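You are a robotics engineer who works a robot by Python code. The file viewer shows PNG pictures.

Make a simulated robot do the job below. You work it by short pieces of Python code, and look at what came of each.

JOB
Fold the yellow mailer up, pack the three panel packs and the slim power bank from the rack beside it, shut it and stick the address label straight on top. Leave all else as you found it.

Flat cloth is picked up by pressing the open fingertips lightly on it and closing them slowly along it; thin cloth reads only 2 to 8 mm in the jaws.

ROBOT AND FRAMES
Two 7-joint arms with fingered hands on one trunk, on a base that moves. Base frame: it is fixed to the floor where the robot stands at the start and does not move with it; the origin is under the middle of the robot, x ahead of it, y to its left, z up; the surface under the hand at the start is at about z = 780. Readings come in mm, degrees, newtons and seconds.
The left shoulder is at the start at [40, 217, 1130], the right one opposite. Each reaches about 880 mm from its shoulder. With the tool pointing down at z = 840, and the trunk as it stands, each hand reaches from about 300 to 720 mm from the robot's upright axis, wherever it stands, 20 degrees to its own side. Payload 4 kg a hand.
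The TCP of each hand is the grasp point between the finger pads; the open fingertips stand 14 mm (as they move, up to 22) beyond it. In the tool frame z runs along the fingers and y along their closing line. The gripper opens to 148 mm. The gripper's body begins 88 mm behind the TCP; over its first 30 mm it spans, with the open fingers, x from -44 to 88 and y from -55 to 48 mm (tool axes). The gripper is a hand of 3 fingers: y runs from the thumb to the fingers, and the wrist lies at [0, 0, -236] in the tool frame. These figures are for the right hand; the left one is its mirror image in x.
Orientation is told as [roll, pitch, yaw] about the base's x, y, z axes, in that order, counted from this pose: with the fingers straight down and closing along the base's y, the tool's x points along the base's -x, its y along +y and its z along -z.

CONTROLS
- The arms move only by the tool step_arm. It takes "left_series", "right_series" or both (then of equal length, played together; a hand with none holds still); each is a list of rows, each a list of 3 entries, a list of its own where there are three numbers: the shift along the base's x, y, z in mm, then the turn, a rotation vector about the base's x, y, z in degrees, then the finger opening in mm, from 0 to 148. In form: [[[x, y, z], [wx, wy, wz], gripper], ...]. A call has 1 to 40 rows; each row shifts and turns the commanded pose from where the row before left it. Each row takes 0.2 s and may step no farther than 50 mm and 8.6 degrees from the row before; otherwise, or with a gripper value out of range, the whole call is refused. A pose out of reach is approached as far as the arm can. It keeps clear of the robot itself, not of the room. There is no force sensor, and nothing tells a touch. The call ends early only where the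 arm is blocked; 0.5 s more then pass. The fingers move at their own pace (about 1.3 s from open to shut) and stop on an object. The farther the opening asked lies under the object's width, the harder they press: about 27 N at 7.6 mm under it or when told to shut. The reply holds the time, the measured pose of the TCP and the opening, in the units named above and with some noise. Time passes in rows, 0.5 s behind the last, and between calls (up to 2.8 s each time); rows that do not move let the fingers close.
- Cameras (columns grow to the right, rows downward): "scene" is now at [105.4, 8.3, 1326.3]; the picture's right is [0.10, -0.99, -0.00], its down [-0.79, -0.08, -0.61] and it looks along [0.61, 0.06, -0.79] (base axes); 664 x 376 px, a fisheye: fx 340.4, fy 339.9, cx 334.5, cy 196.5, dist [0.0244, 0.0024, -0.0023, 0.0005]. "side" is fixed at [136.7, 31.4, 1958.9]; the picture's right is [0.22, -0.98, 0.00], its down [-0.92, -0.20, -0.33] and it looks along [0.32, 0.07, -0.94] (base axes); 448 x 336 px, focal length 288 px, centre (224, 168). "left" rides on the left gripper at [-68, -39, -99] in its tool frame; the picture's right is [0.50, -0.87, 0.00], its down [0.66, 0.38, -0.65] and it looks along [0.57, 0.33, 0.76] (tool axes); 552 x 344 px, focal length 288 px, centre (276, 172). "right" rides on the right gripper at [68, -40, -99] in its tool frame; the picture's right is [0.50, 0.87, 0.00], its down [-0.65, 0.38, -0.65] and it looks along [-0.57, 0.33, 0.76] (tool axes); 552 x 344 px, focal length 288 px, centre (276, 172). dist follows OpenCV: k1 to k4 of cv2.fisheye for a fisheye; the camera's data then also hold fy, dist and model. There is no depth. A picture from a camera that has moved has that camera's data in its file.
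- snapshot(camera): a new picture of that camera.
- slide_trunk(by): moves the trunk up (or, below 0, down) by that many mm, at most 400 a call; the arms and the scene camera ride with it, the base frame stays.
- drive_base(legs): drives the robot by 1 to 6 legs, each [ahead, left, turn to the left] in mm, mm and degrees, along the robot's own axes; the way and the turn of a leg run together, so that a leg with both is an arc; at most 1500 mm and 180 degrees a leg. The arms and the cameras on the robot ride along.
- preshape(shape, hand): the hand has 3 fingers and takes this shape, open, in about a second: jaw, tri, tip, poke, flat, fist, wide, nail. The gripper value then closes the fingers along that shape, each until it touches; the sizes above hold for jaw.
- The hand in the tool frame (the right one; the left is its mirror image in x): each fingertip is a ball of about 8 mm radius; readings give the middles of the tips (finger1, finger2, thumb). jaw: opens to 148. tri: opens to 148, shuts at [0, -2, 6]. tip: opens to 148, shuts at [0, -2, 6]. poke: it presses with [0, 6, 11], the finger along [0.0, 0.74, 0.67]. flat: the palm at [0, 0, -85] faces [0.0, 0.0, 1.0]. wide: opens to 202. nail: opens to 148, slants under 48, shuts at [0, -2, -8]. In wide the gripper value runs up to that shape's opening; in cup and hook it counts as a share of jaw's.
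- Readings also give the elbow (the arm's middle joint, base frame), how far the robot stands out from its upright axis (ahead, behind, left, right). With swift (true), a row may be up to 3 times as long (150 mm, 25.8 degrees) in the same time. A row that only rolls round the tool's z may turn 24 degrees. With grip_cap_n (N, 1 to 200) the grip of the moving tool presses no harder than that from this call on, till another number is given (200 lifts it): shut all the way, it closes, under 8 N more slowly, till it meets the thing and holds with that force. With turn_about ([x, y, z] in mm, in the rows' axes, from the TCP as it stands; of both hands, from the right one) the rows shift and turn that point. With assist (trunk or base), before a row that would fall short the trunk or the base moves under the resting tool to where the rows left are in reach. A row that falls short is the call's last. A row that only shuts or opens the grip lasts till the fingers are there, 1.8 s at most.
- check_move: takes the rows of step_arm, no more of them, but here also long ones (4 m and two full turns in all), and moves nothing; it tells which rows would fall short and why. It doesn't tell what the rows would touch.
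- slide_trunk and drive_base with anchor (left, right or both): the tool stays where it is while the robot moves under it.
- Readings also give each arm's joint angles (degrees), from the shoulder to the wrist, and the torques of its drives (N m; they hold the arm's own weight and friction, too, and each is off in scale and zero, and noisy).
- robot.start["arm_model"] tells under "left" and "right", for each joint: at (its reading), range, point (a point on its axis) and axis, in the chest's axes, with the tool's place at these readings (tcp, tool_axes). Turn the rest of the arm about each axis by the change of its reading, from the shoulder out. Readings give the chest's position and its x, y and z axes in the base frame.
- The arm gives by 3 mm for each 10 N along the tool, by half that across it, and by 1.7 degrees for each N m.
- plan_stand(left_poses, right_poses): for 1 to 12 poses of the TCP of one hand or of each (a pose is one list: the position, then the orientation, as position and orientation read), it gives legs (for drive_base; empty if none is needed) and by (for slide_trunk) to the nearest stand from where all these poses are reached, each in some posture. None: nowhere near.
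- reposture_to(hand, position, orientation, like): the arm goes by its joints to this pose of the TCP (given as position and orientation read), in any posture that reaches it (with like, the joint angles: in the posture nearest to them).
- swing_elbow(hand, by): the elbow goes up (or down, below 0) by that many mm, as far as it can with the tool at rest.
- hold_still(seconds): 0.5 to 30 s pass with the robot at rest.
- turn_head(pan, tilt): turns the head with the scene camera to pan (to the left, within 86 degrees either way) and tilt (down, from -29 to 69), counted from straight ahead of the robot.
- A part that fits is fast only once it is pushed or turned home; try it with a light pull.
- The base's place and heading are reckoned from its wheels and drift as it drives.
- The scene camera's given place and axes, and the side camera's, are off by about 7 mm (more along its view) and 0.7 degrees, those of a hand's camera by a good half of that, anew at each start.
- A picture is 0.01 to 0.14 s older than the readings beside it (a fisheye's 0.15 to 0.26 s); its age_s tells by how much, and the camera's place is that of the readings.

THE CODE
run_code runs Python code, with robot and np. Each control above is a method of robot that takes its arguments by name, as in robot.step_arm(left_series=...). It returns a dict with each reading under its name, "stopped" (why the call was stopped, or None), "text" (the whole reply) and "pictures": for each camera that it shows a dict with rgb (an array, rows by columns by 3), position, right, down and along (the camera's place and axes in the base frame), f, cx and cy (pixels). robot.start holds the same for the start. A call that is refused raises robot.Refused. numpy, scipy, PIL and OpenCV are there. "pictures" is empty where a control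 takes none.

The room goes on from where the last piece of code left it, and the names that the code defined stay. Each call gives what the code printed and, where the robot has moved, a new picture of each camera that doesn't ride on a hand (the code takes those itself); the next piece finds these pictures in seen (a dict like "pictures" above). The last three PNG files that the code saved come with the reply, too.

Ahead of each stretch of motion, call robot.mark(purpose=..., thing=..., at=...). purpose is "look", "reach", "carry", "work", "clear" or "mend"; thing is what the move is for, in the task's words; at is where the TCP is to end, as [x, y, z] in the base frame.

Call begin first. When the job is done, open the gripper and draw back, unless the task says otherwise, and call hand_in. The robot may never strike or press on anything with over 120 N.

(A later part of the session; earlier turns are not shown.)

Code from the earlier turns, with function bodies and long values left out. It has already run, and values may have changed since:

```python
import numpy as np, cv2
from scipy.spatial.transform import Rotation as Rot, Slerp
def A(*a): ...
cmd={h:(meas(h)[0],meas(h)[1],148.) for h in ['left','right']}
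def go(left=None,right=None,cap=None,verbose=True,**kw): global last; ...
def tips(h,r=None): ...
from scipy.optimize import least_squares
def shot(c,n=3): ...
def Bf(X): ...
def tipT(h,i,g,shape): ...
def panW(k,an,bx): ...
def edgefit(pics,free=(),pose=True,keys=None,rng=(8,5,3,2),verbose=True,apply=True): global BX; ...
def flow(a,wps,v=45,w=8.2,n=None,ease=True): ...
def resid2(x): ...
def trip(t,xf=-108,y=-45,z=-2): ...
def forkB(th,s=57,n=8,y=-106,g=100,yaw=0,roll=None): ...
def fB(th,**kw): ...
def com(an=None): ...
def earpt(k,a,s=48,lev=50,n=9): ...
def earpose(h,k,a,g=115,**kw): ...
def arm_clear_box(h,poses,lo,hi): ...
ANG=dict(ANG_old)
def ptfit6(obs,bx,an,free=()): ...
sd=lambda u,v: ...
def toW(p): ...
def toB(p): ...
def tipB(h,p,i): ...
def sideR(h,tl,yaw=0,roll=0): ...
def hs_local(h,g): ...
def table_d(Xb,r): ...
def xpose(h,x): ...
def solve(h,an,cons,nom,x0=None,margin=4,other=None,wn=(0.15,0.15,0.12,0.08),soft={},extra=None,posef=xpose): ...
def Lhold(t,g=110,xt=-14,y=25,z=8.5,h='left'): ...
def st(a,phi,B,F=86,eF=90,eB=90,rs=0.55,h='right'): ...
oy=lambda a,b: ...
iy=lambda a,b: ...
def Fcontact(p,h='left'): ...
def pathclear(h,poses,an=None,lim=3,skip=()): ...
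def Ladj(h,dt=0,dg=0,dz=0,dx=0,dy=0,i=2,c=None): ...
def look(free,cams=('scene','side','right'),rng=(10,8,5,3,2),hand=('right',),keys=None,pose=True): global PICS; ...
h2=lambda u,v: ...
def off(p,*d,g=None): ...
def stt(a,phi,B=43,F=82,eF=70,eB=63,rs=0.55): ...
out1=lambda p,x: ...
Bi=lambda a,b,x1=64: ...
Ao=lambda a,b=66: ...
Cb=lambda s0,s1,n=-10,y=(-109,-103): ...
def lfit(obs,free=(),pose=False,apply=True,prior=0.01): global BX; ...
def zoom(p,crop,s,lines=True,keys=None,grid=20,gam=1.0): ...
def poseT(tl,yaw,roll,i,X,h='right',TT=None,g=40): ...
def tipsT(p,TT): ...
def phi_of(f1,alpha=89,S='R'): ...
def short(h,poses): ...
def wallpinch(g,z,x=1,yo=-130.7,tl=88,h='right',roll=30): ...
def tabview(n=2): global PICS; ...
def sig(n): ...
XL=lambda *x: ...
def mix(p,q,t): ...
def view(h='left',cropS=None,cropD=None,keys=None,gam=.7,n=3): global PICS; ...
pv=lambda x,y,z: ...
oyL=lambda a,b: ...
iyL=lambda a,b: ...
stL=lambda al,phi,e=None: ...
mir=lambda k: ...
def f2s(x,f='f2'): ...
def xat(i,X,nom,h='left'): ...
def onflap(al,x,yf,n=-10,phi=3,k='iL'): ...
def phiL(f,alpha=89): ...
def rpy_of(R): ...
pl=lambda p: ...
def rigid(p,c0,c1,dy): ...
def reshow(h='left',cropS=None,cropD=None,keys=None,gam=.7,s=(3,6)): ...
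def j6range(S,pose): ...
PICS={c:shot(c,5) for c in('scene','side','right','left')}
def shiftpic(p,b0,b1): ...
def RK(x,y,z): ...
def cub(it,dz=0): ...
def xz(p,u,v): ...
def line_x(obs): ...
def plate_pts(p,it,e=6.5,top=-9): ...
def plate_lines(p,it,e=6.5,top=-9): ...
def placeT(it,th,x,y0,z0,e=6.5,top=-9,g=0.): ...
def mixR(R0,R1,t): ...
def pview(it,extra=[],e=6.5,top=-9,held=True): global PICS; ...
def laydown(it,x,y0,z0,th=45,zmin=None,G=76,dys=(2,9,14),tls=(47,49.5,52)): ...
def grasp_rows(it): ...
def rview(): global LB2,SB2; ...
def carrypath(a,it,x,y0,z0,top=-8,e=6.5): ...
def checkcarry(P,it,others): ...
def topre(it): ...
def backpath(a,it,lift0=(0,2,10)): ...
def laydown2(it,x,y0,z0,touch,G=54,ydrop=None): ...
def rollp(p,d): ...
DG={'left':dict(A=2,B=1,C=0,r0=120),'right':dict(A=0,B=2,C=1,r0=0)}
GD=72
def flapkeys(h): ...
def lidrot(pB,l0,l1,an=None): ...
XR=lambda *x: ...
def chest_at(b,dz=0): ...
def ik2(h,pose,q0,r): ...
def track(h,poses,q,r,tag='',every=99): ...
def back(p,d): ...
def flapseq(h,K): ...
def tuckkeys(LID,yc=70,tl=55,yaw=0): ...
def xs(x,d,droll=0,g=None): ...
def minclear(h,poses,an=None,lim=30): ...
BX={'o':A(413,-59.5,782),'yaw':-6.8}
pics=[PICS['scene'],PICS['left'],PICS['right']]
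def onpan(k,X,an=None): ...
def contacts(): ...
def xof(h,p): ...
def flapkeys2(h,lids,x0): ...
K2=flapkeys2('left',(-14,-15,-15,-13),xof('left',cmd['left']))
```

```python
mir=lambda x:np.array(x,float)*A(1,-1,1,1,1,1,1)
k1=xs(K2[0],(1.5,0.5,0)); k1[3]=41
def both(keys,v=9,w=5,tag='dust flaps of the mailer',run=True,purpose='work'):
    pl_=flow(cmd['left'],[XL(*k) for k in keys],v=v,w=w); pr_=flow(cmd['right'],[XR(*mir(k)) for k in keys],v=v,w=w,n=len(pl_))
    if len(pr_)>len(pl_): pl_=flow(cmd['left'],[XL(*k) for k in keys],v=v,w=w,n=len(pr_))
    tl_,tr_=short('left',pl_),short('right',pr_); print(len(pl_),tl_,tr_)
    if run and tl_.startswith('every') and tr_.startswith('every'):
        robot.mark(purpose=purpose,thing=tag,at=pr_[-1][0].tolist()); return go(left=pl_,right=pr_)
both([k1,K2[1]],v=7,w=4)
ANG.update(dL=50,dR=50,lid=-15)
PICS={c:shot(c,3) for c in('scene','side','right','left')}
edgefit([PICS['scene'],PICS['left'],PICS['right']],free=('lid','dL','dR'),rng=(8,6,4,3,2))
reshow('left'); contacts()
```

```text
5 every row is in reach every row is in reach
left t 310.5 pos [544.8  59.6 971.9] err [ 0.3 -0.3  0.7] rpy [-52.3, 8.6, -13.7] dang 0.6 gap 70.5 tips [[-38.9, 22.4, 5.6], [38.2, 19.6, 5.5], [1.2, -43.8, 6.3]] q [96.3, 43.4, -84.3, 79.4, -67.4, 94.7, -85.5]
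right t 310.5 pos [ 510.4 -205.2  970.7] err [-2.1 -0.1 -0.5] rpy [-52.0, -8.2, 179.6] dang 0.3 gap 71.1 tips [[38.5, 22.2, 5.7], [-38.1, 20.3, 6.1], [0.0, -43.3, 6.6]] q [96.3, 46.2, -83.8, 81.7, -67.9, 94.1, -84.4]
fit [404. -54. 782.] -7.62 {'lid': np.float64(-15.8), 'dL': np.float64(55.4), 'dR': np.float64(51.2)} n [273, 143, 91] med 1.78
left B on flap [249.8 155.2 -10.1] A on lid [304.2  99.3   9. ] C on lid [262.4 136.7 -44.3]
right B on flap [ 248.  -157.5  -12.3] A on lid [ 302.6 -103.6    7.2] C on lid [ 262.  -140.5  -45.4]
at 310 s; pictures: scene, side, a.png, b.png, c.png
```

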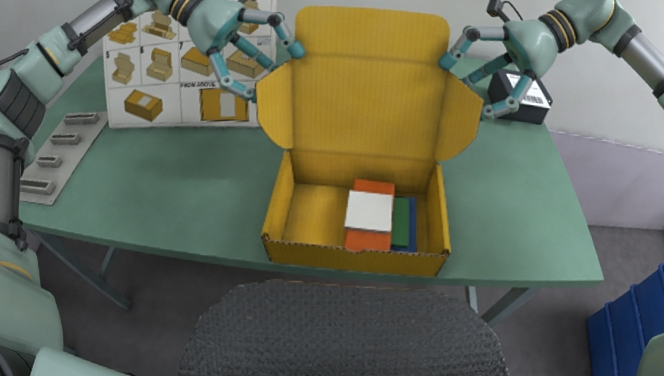

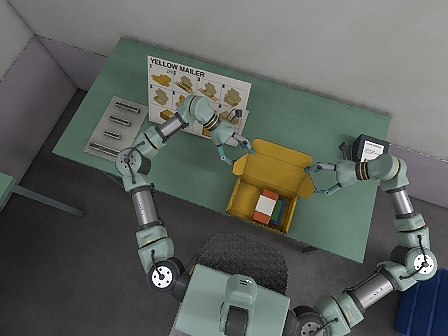

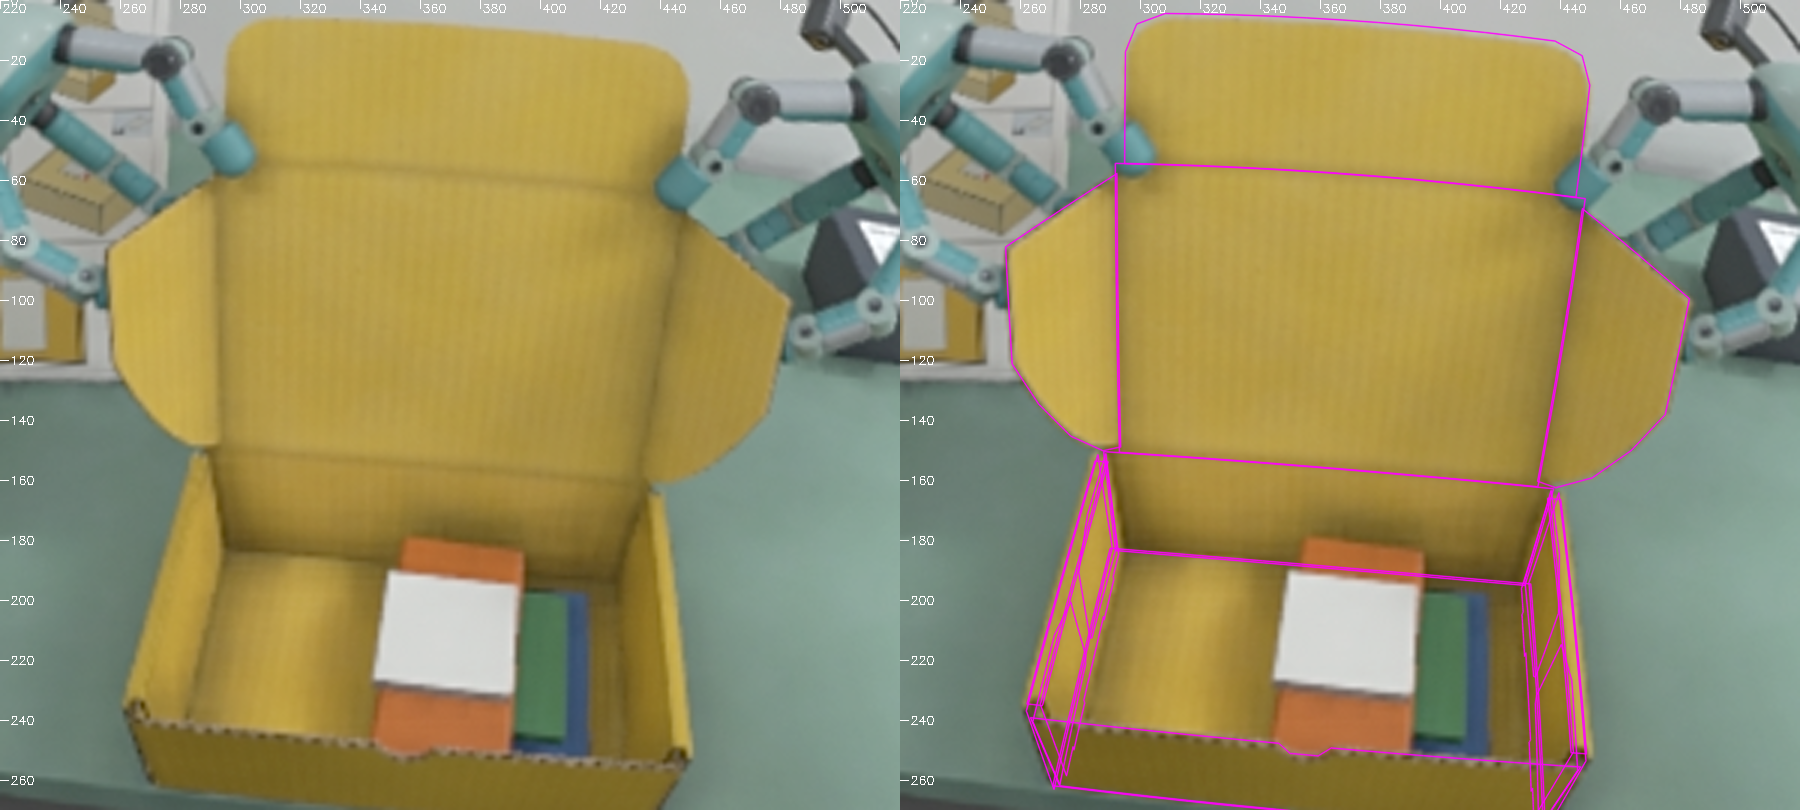

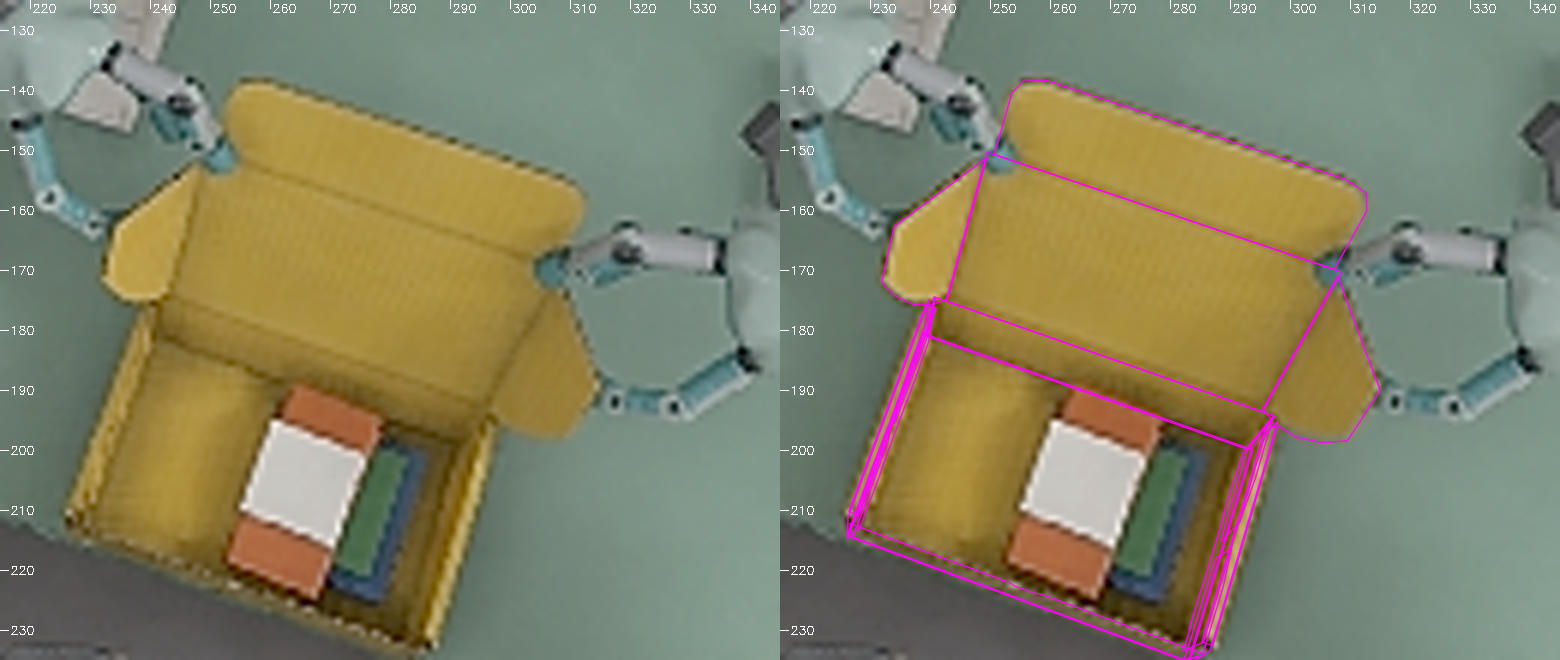

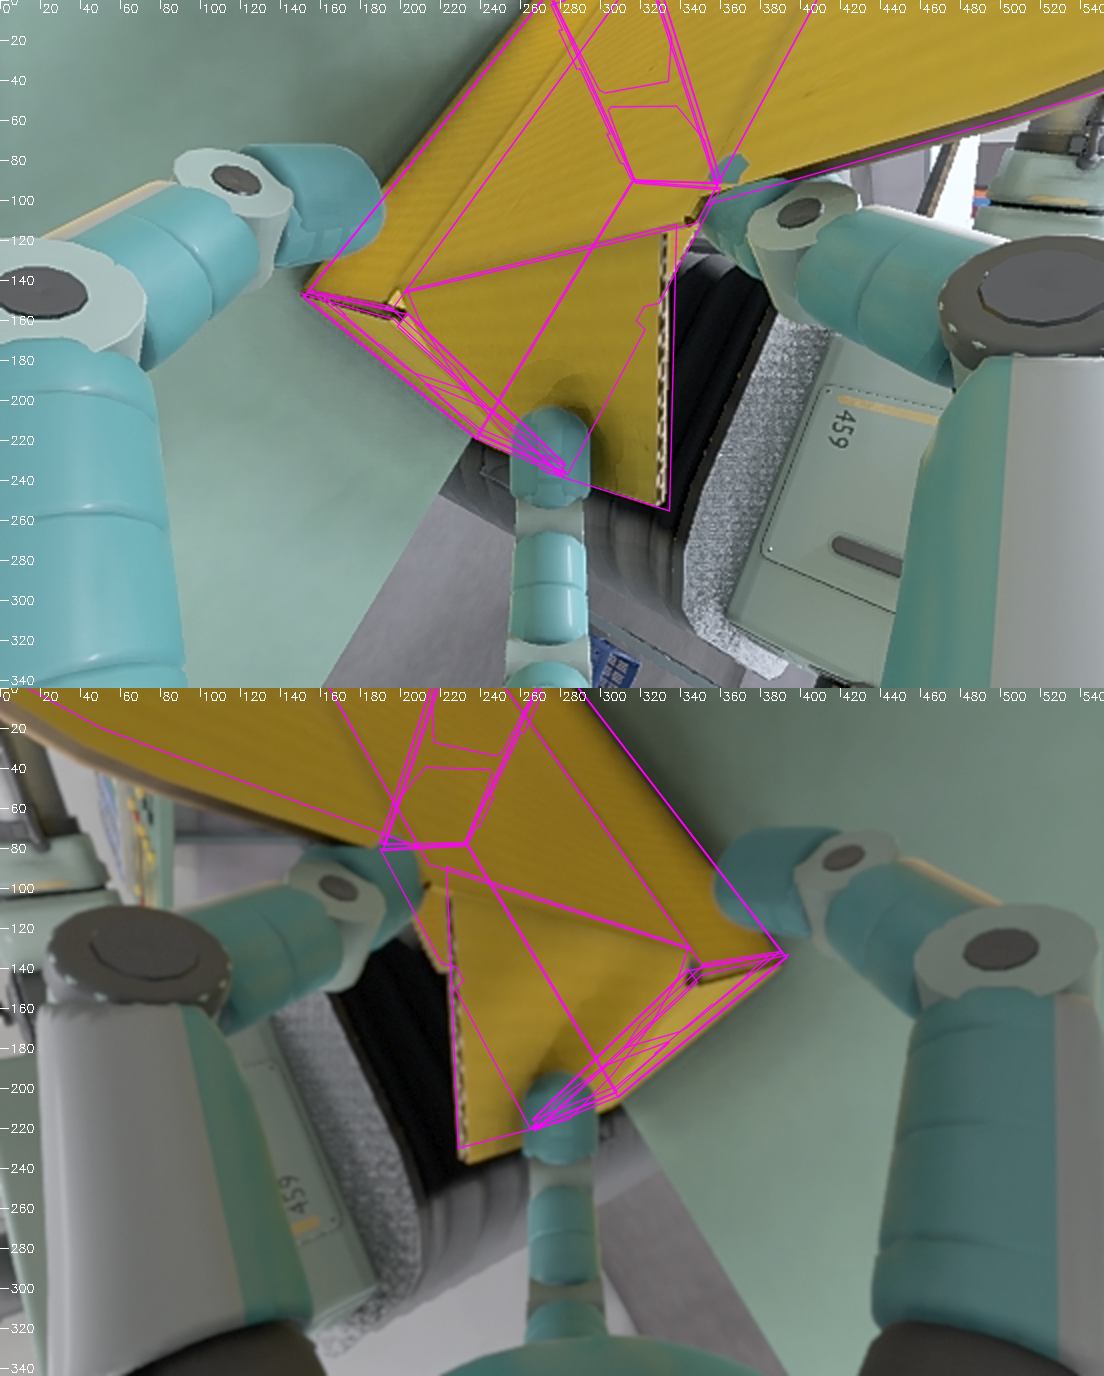

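```python
BX={'o':A(404.2,-55.8,782),'yaw':-7.4}; ANG.update(dL=52,dR=52,lid=-15.8)
contacts()
def fk3(h,specs,x0):
    d=DG[h]; sy=1; S='L'; Y=lambda a,b:(sy*(109.5+a),sy*(109.5+b)); out=[]
    for lid,th,cons,nom in specs:
        nm=A(nom[0],nom[1],nom[2]+d['r0']+(-4.8-lid),GD); x0=x0.copy(); x0[3:]=nm
        if th>=90: x0[:3]=A(88,108,205)
        x0=solve(h,{'d'+S:th,'lid':lid},cons,nm,x0=x0,margin=2,wn=(.15,.15,.1,3),soft={'T':0}); out.append(x0)
        p=XL(*x0); T=[p[0]+p[1]@tipT(h,i,GD,'jaw') for i in range(3)]; an={'d'+S:th,'lid':lid}
        print('    B',onpan('d'+S,T[1],an),'A',onpan('lid',T[2],an),'C',onpan('lid',T[0],an))
    return out
Y=lambda a,b:(109.5+a,109.5+b)
K3=fk3('left',[(-16,70,[(1,'dL',(247,256),Y(48,52),-9.3),(2,'lid',(298,312),Y(-14,-7),(9.3,14))],(25,14,24)),
  (-15,83,[(1,'dL',(247,256),Y(48,52),-9.3),(2,'lid',(298,320),Y(-16,-7),(25,45))],(17,15,14)),
  (-13,95,[(1,'dL',(247,254),Y(48,51),-9.3),(0,'lid',(265,295),Y(-18,-13),-10.5)],(12,16,8))],xof('left',cmd['left']))
```

```text
left B on flap [249.8 156.5  -8.6] A on lid [304.2 100.6   9.1] C on lid [262.5 137.9 -44.4]
right B on flap [ 247.7 -157.2  -11.2] A on lid [ 302.4 -102.3    8. ] C on lid [ 261.7 -139.3  -44.5]
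{'lid': -16, 'dL': 70} x [117, 125, 192, 25, 12, 164, 72] tips [[150, 126, 161], [75, 134, 178], [123, 100, 228]] cost 1 {'f2t-dL': -1} tab 155
    B [247.3 157.3  -9.4] A [310.8  99.8  14. ] C [257.1 125.7 -34.8]
{'lid': -15, 'dL': 83} x [104, 113, 205, 17, 15, 145, 72] tips [[143, 102, 186], [69, 124, 179], [95, 96, 246]] cost 0 {'f2t-dL': -1} tab 172
    B [247.  157.5  -9.4] A [318.8  96.   42.9] C [277.3 102.3 -21.7]
{'lid': -13, 'dL': 95} x [90, 106, 213, 11, 14, 134, 72] tips [[131, 91, 201], [61, 114, 180], [75, 95, 253]] cost 0 {'f1t-lid': 0, 'f2t-dL': -1} tab 169
    B [247.  160.6  -9.4] A [321.3  94.8  58.9] C [288.   91.4 -10.5]
at 310 s; pictures: none, as the robot has not moved
```

```python
both(K3,v=8,w=5)
ANG.update(dL=94,dR=94,lid=-13)
PICS={c:shot(c,3) for c in('scene','side','right','left')}
edgefit([PICS['scene'],PICS['left'],PICS['right']],free=('lid',),rng=(6,4,3,2))
reshow('left'); contacts()
```

```text
10 every row is in reach every row is in reach
left t 313.0 pos [506.8  37.1 996.8] err [-0.6 -0.4  2.1] rpy [-78.2, -16.0, -25.4] dang 0.5 gap 71.2 tips [[-38.9, 22.4, 5.6], [37.0, 21.1, 6.3], [-0.7, -43.6, 6.1]] q [79.9, 46.6, -69.7, 85.7, -49.4, 85.7, -114.4]
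right t 313.0 pos [ 478.8 -171.8  996.3] err [-1.3  0.6  1.6] rpy [-77.8, 16.1, -169.8] dang 0.4 gap 71.5 tips [[38.5, 22.2, 5.7], [-37.3, 20.6, 6.3], [-0.4, -44.0, 5.6]] q [77.5, 49.6, -66.3, 89.4, -50.6, 83.2, -111.2]
fit [404.2 -56.1 782. ] -7.84 {'lid': np.float64(-14.5)} n [201, 189, 186] med 0.92
left B on flap [248.8 164.7  -8.6] A on lid [320.9  95.4  64.2] C on lid [289.9  92.3  -5.4]
right B on flap [ 248.8 -164.3   -7.1] A on lid [320.3 -94.1  64.5] C on lid [289.6 -90.2  -5.8]
at 313 s; pictures: scene, side, a.png, b.png, c.png
```

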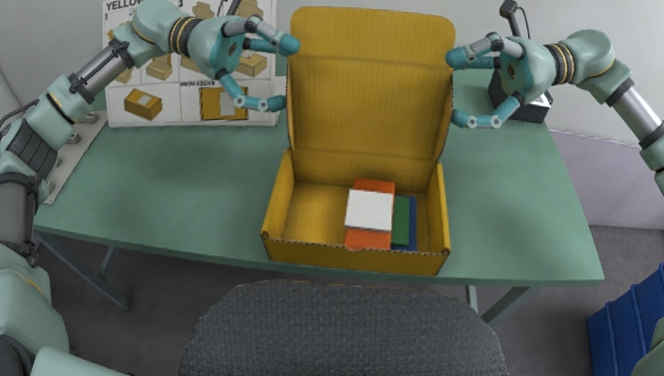

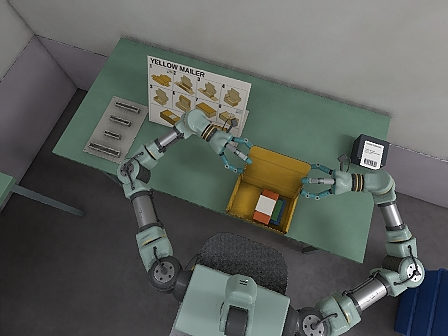

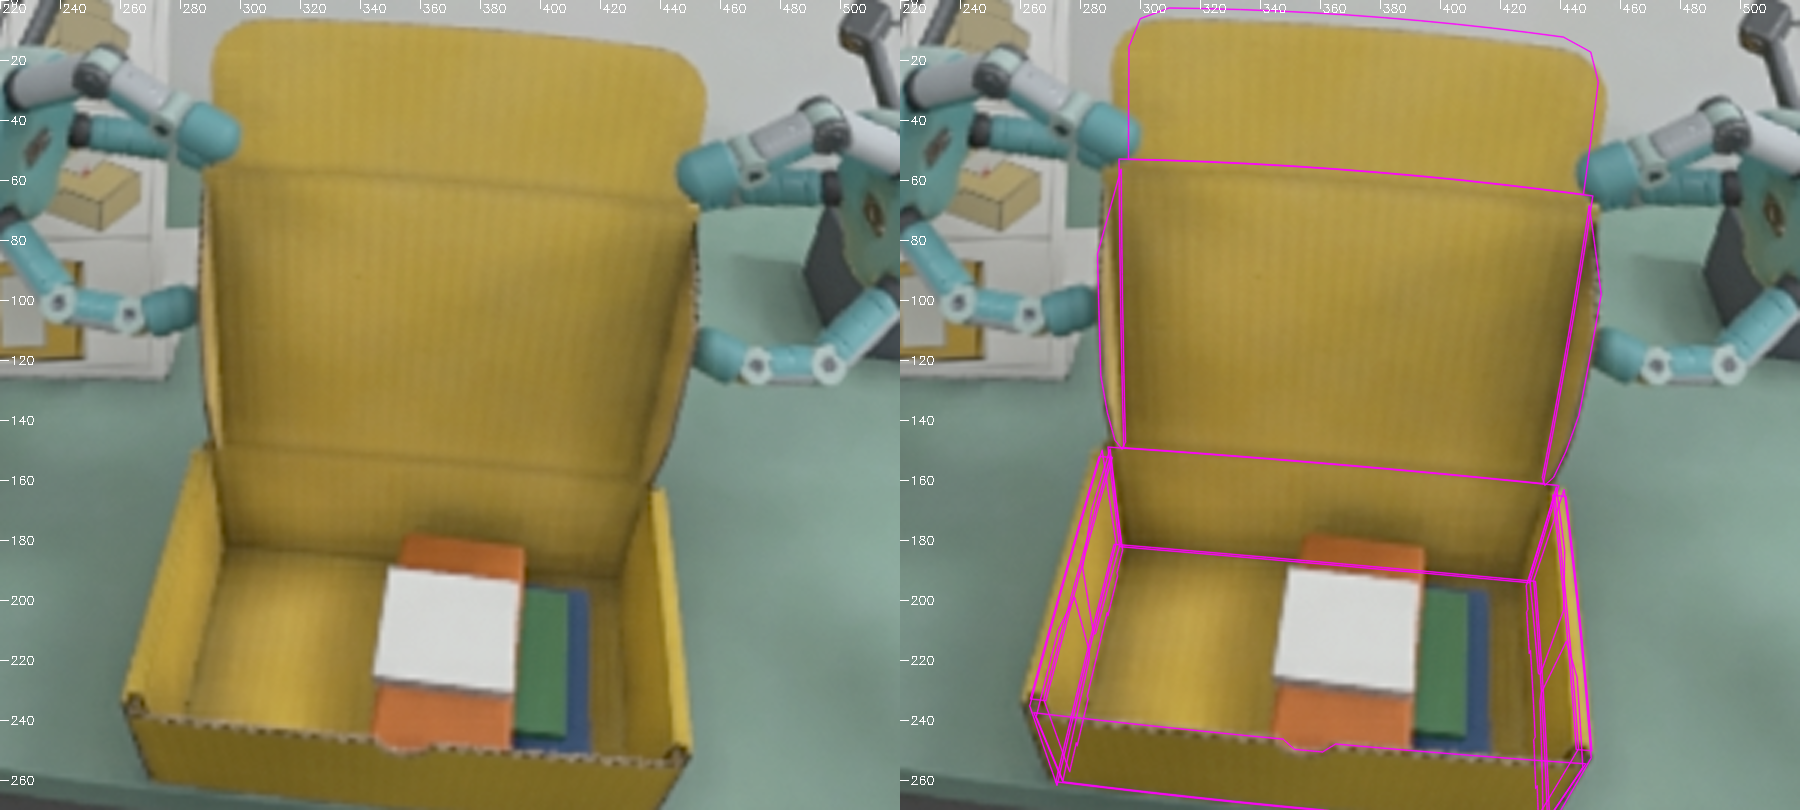

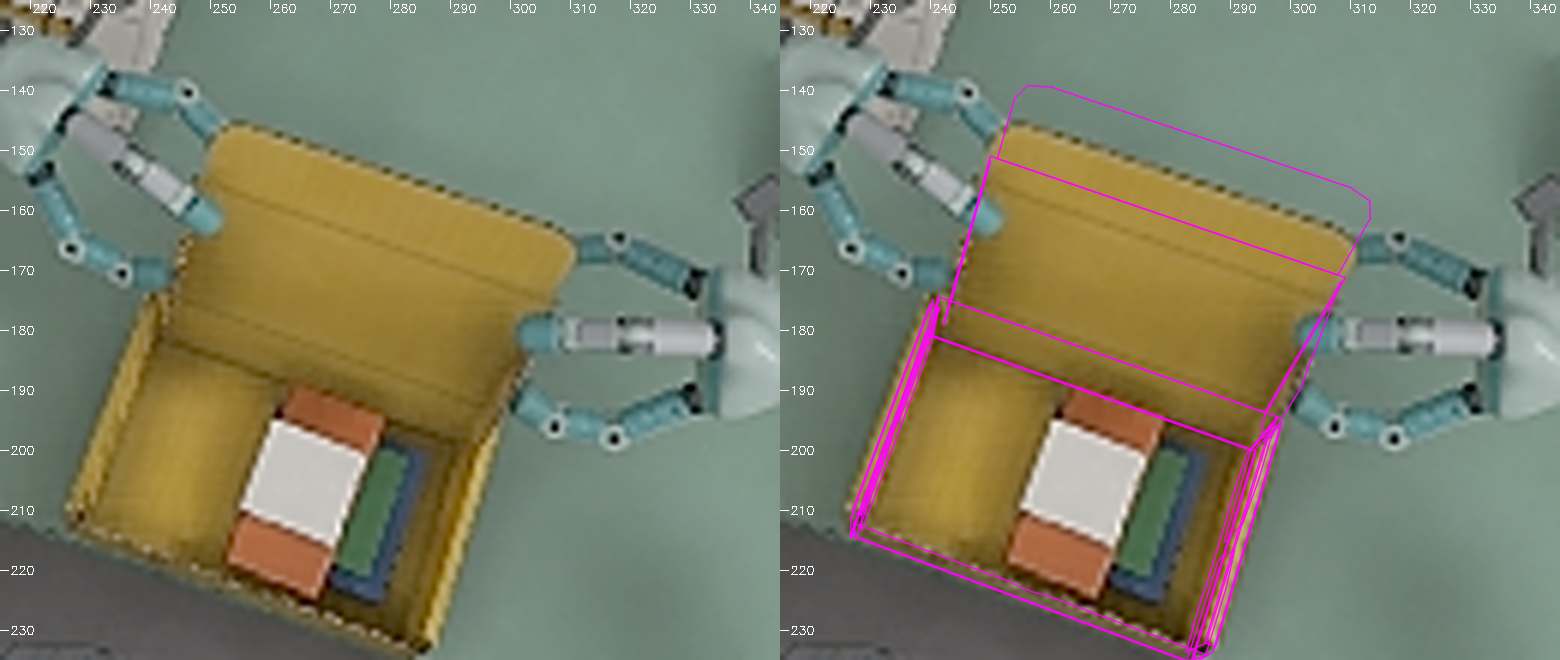

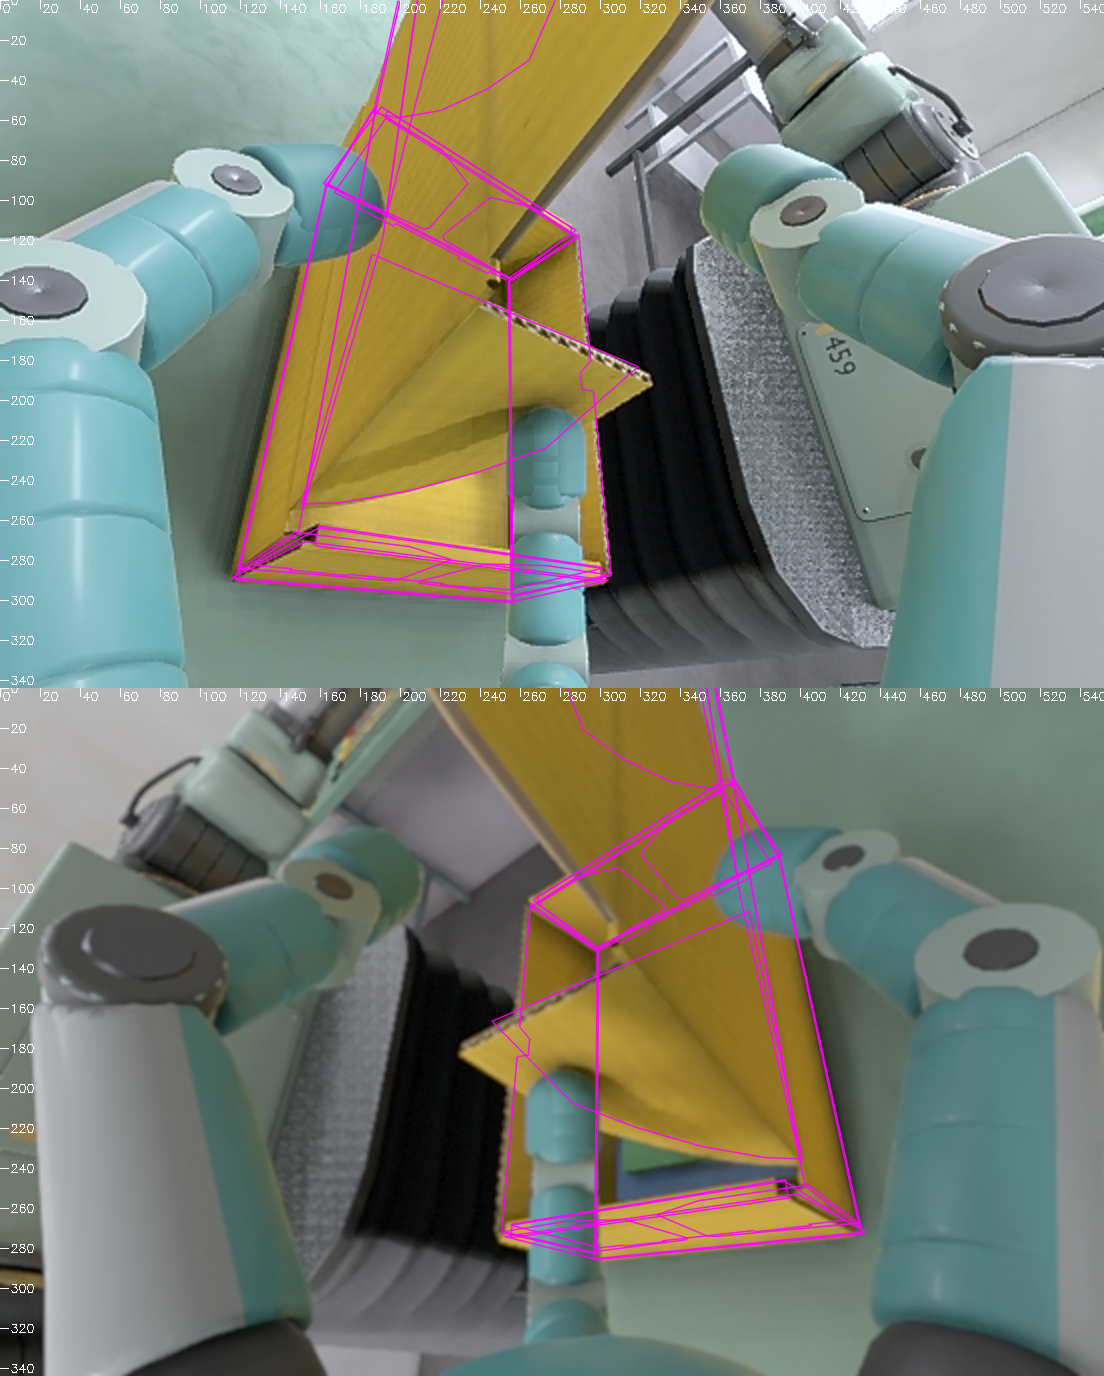

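```python
ANG.update(lid=-6.5,dL=97,dR=97)
pics=[PICS['scene'],PICS['left'],PICS['right']]
edgefit(pics,free=('lid',),rng=(5,3,2))
obs=[(PICS['left'],'dL',(274,176),(326,192)),(PICS['right'],'dR',(274,-176),(230,183)),(PICS['left'],'dL',(298,109.5),(239,152)),(PICS['right'],'dR',(298,-109.5),(311,138))]
lfit(obs,free=('lid','dL','dR'),apply=False)
lfit(obs,free=('dL','dR'),apply=True)
reshow('left'); contacts()
```

```text
fit [404.2 -56.  782. ] -7.65 {'lid': np.float64(-7.1)} n [247, 182, 181] med 0.92
lfit [404.2 -56.  782. ] -7.65 {'lid': -5.0, 'dL': 99.5, 'dR': 95.0} res [ 9.1 -0.3 -2.2 -0.2 15.5 -1.8  0.9 -7. ]
lfit [404.2 -56.  782. ] -7.65 {'dL': 97.6, 'dR': 92.9} res [  7.1  -0.3   0.3   0.1   2.   -6.2  13.7 -11.4]
left B on flap [255.3 150.9 -10. ] A on lid [327.9  95.1  41.6] C on lid [288.2  91.8 -23.5]
right B on flap [ 255.1 -151.8   -5.7] A on lid [327.3 -94.4  42.5] C on lid [287.8 -90.7 -23.2]
at 313 s; pictures: a.png, b.png, c.png
```

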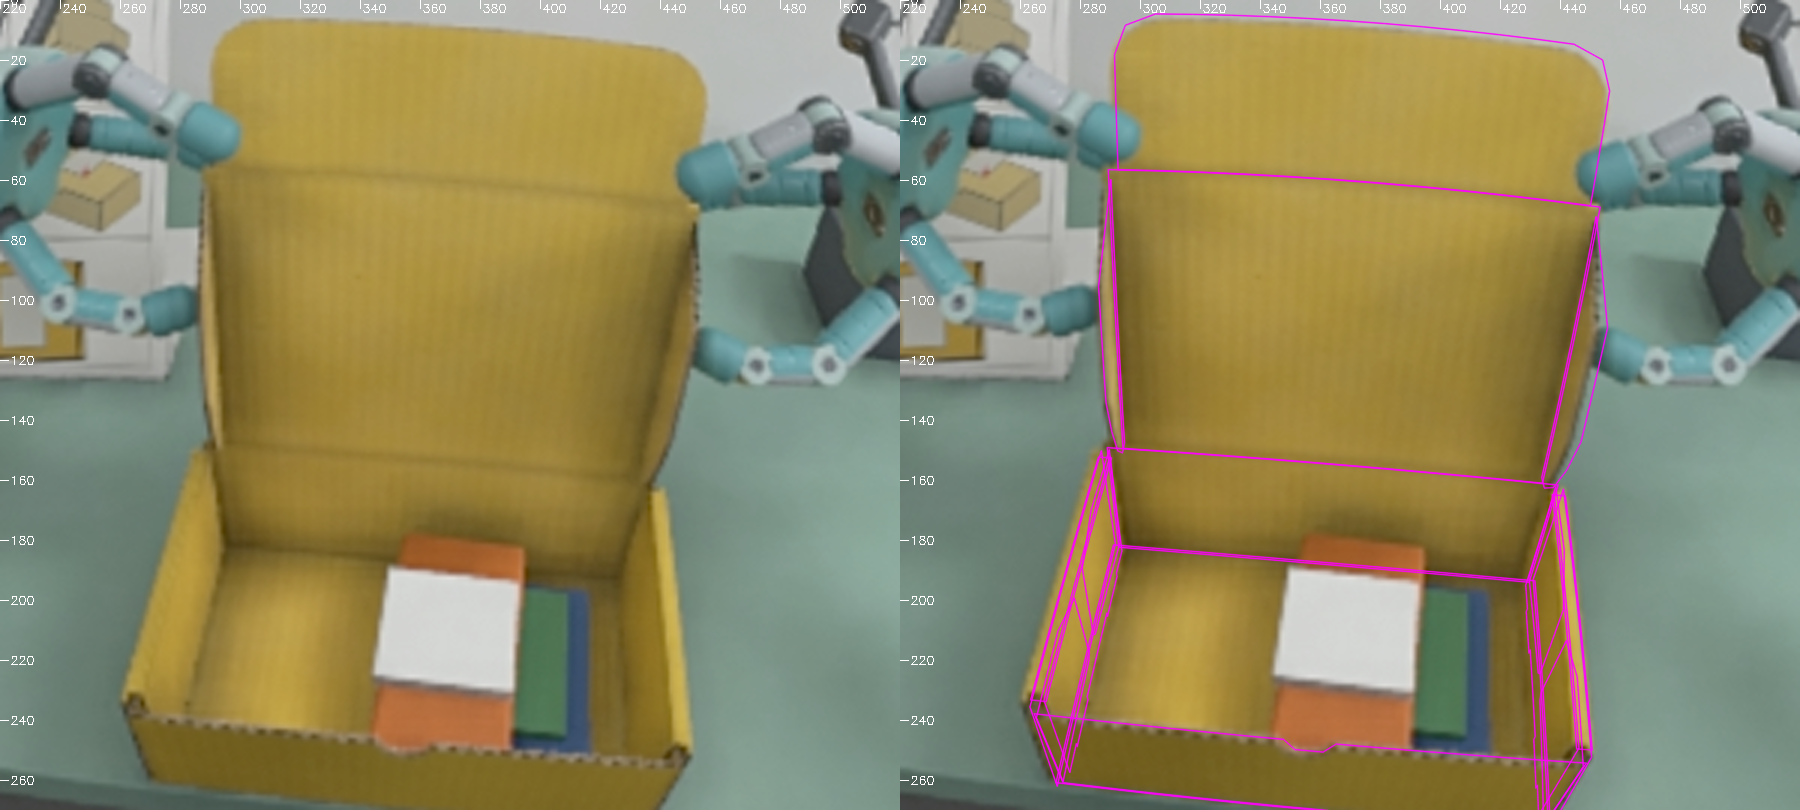

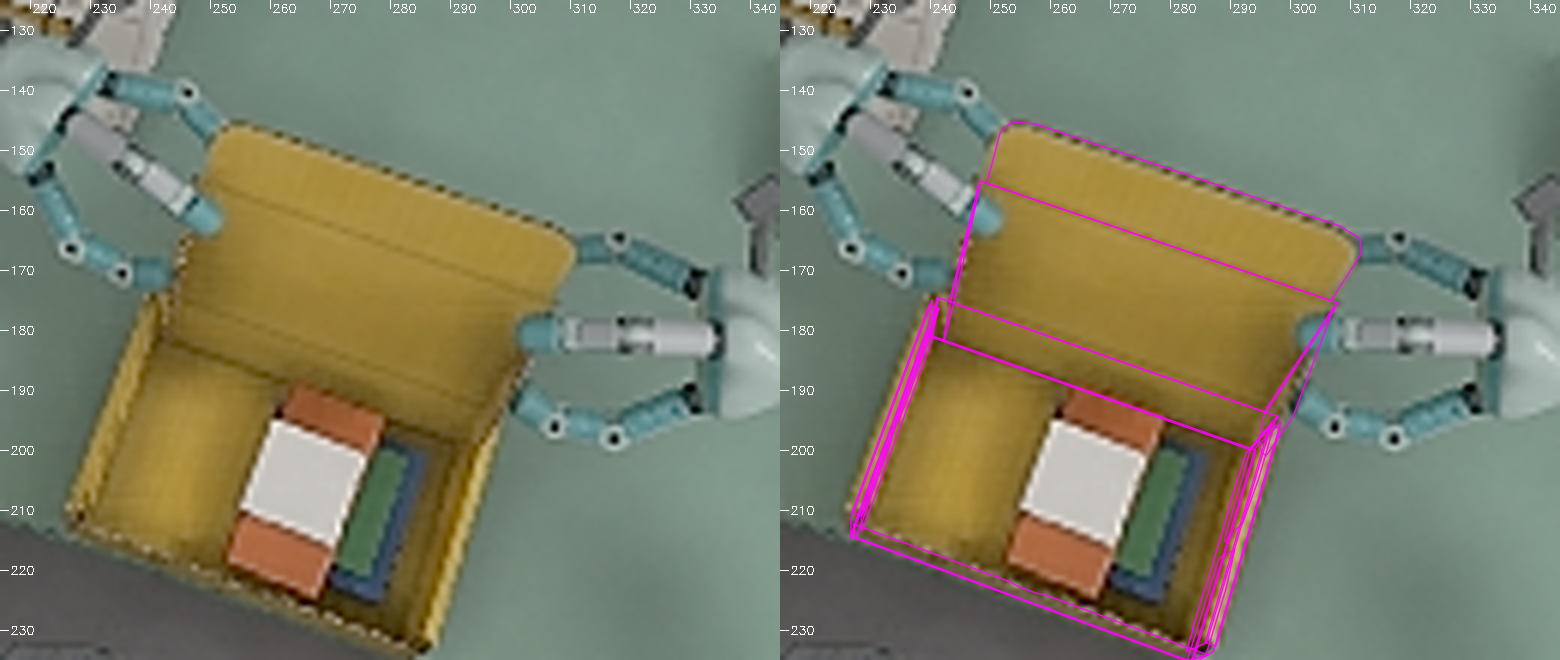

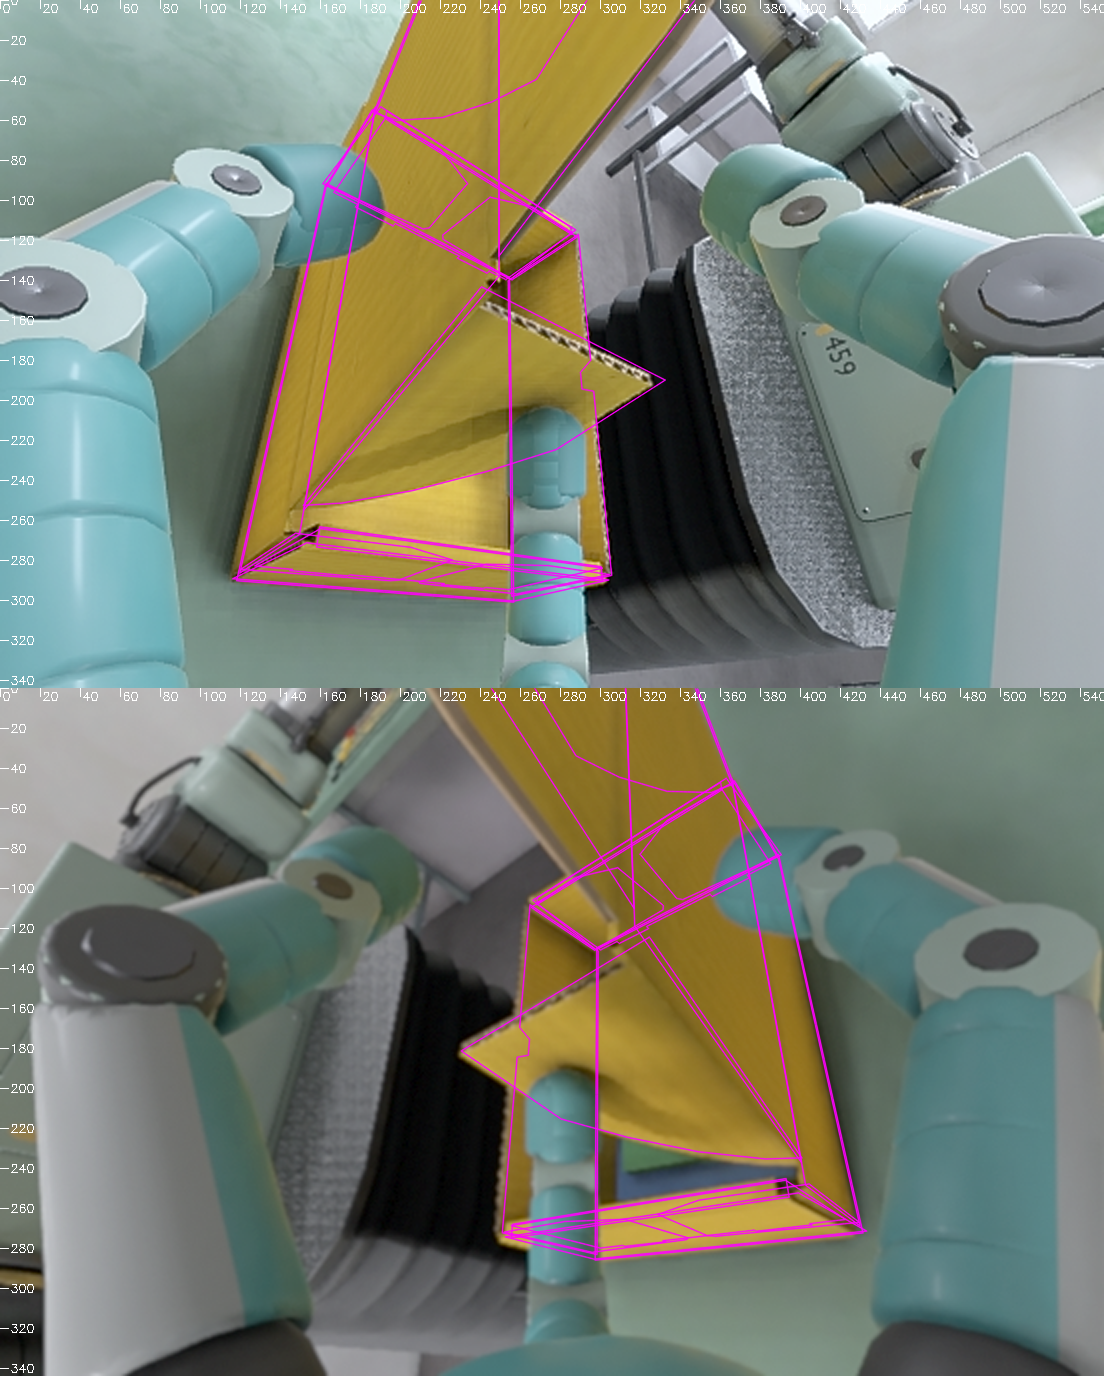

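```python
ANG.update(dL=96,dR=96)
def lidswing(l0,l1,n,shift=A(0,0,0),run=True,tag='lid of the mailer'):
    S={}
    for h in cmd:
        pB=toB(cmd[h]); S[h]=[]
        for j in range(1,n+1):
            p=lidrot(pB,l0,l0+(l1-l0)*j/n); S[h].append(toW((p[0]+shift*j/n,p[1],p[2])))
    t=[short(h,S[h]) for h in S]; print(t)
    if run and all(x.startswith('every') for x in t):
        robot.mark(purpose='work',thing=tag,at=S['right'][-1][0].tolist()); return go(left=S['left'],right=S['right'])
    return S
lidswing(-12.3,28,8)
ANG.update(lid=28)
PICS={c:shot(c,3) for c in('scene','side','right','left')}
edgefit([PICS['scene'],PICS['left'],PICS['right']],free=('lid',),rng=(5,4,3,2))
reshow('left'); contacts()
```

```text
['every row is in reach', 'every row is in reach']
left t 315.2 pos [416.3  49.  968.2] err [-0.4 -0.7  1.5] rpy [-59.2, -52.9, -36.6] dang 0.7 gap 72.3 tips [[-39.2, 22.5, 6.3], [38.8, 22.7, 6.4], [-0.7, -43.6, 6.1]] q [69.7, 61.9, -61.2, 118.9, -56.6, 59.9, -127.5]
right t 315.2 pos [ 389.3 -161.9  968.6] err [ 0.1 -1.7  1.3] rpy [-58.5, 53.5, -158.1] dang 0.3 gap 73.1 tips [[39.5, 21.9, 5.5], [-38.6, 21.5, 5.8], [-0.4, -44.0, 5.6]] q [67.5, 64.8, -58.8, 122.0, -57.6, 57.1, -124.8]
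fit [404.5 -55.9 782. ] -7.72 {'lid': np.float64(28.3)} n [194, 219, 173] med 1.34
left B on flap [249.  159.5 -10. ] A on lid [323.7  94.4  54.9] C on lid [288.9  90.8 -13.2]
right B on flap [ 249.7 -157.6  -11.8] A on lid [323.  -96.8  54.8] C on lid [290.  -92.8 -14.8]
at 315 s; pictures: scene, side, a.png, b.png, c.png
```

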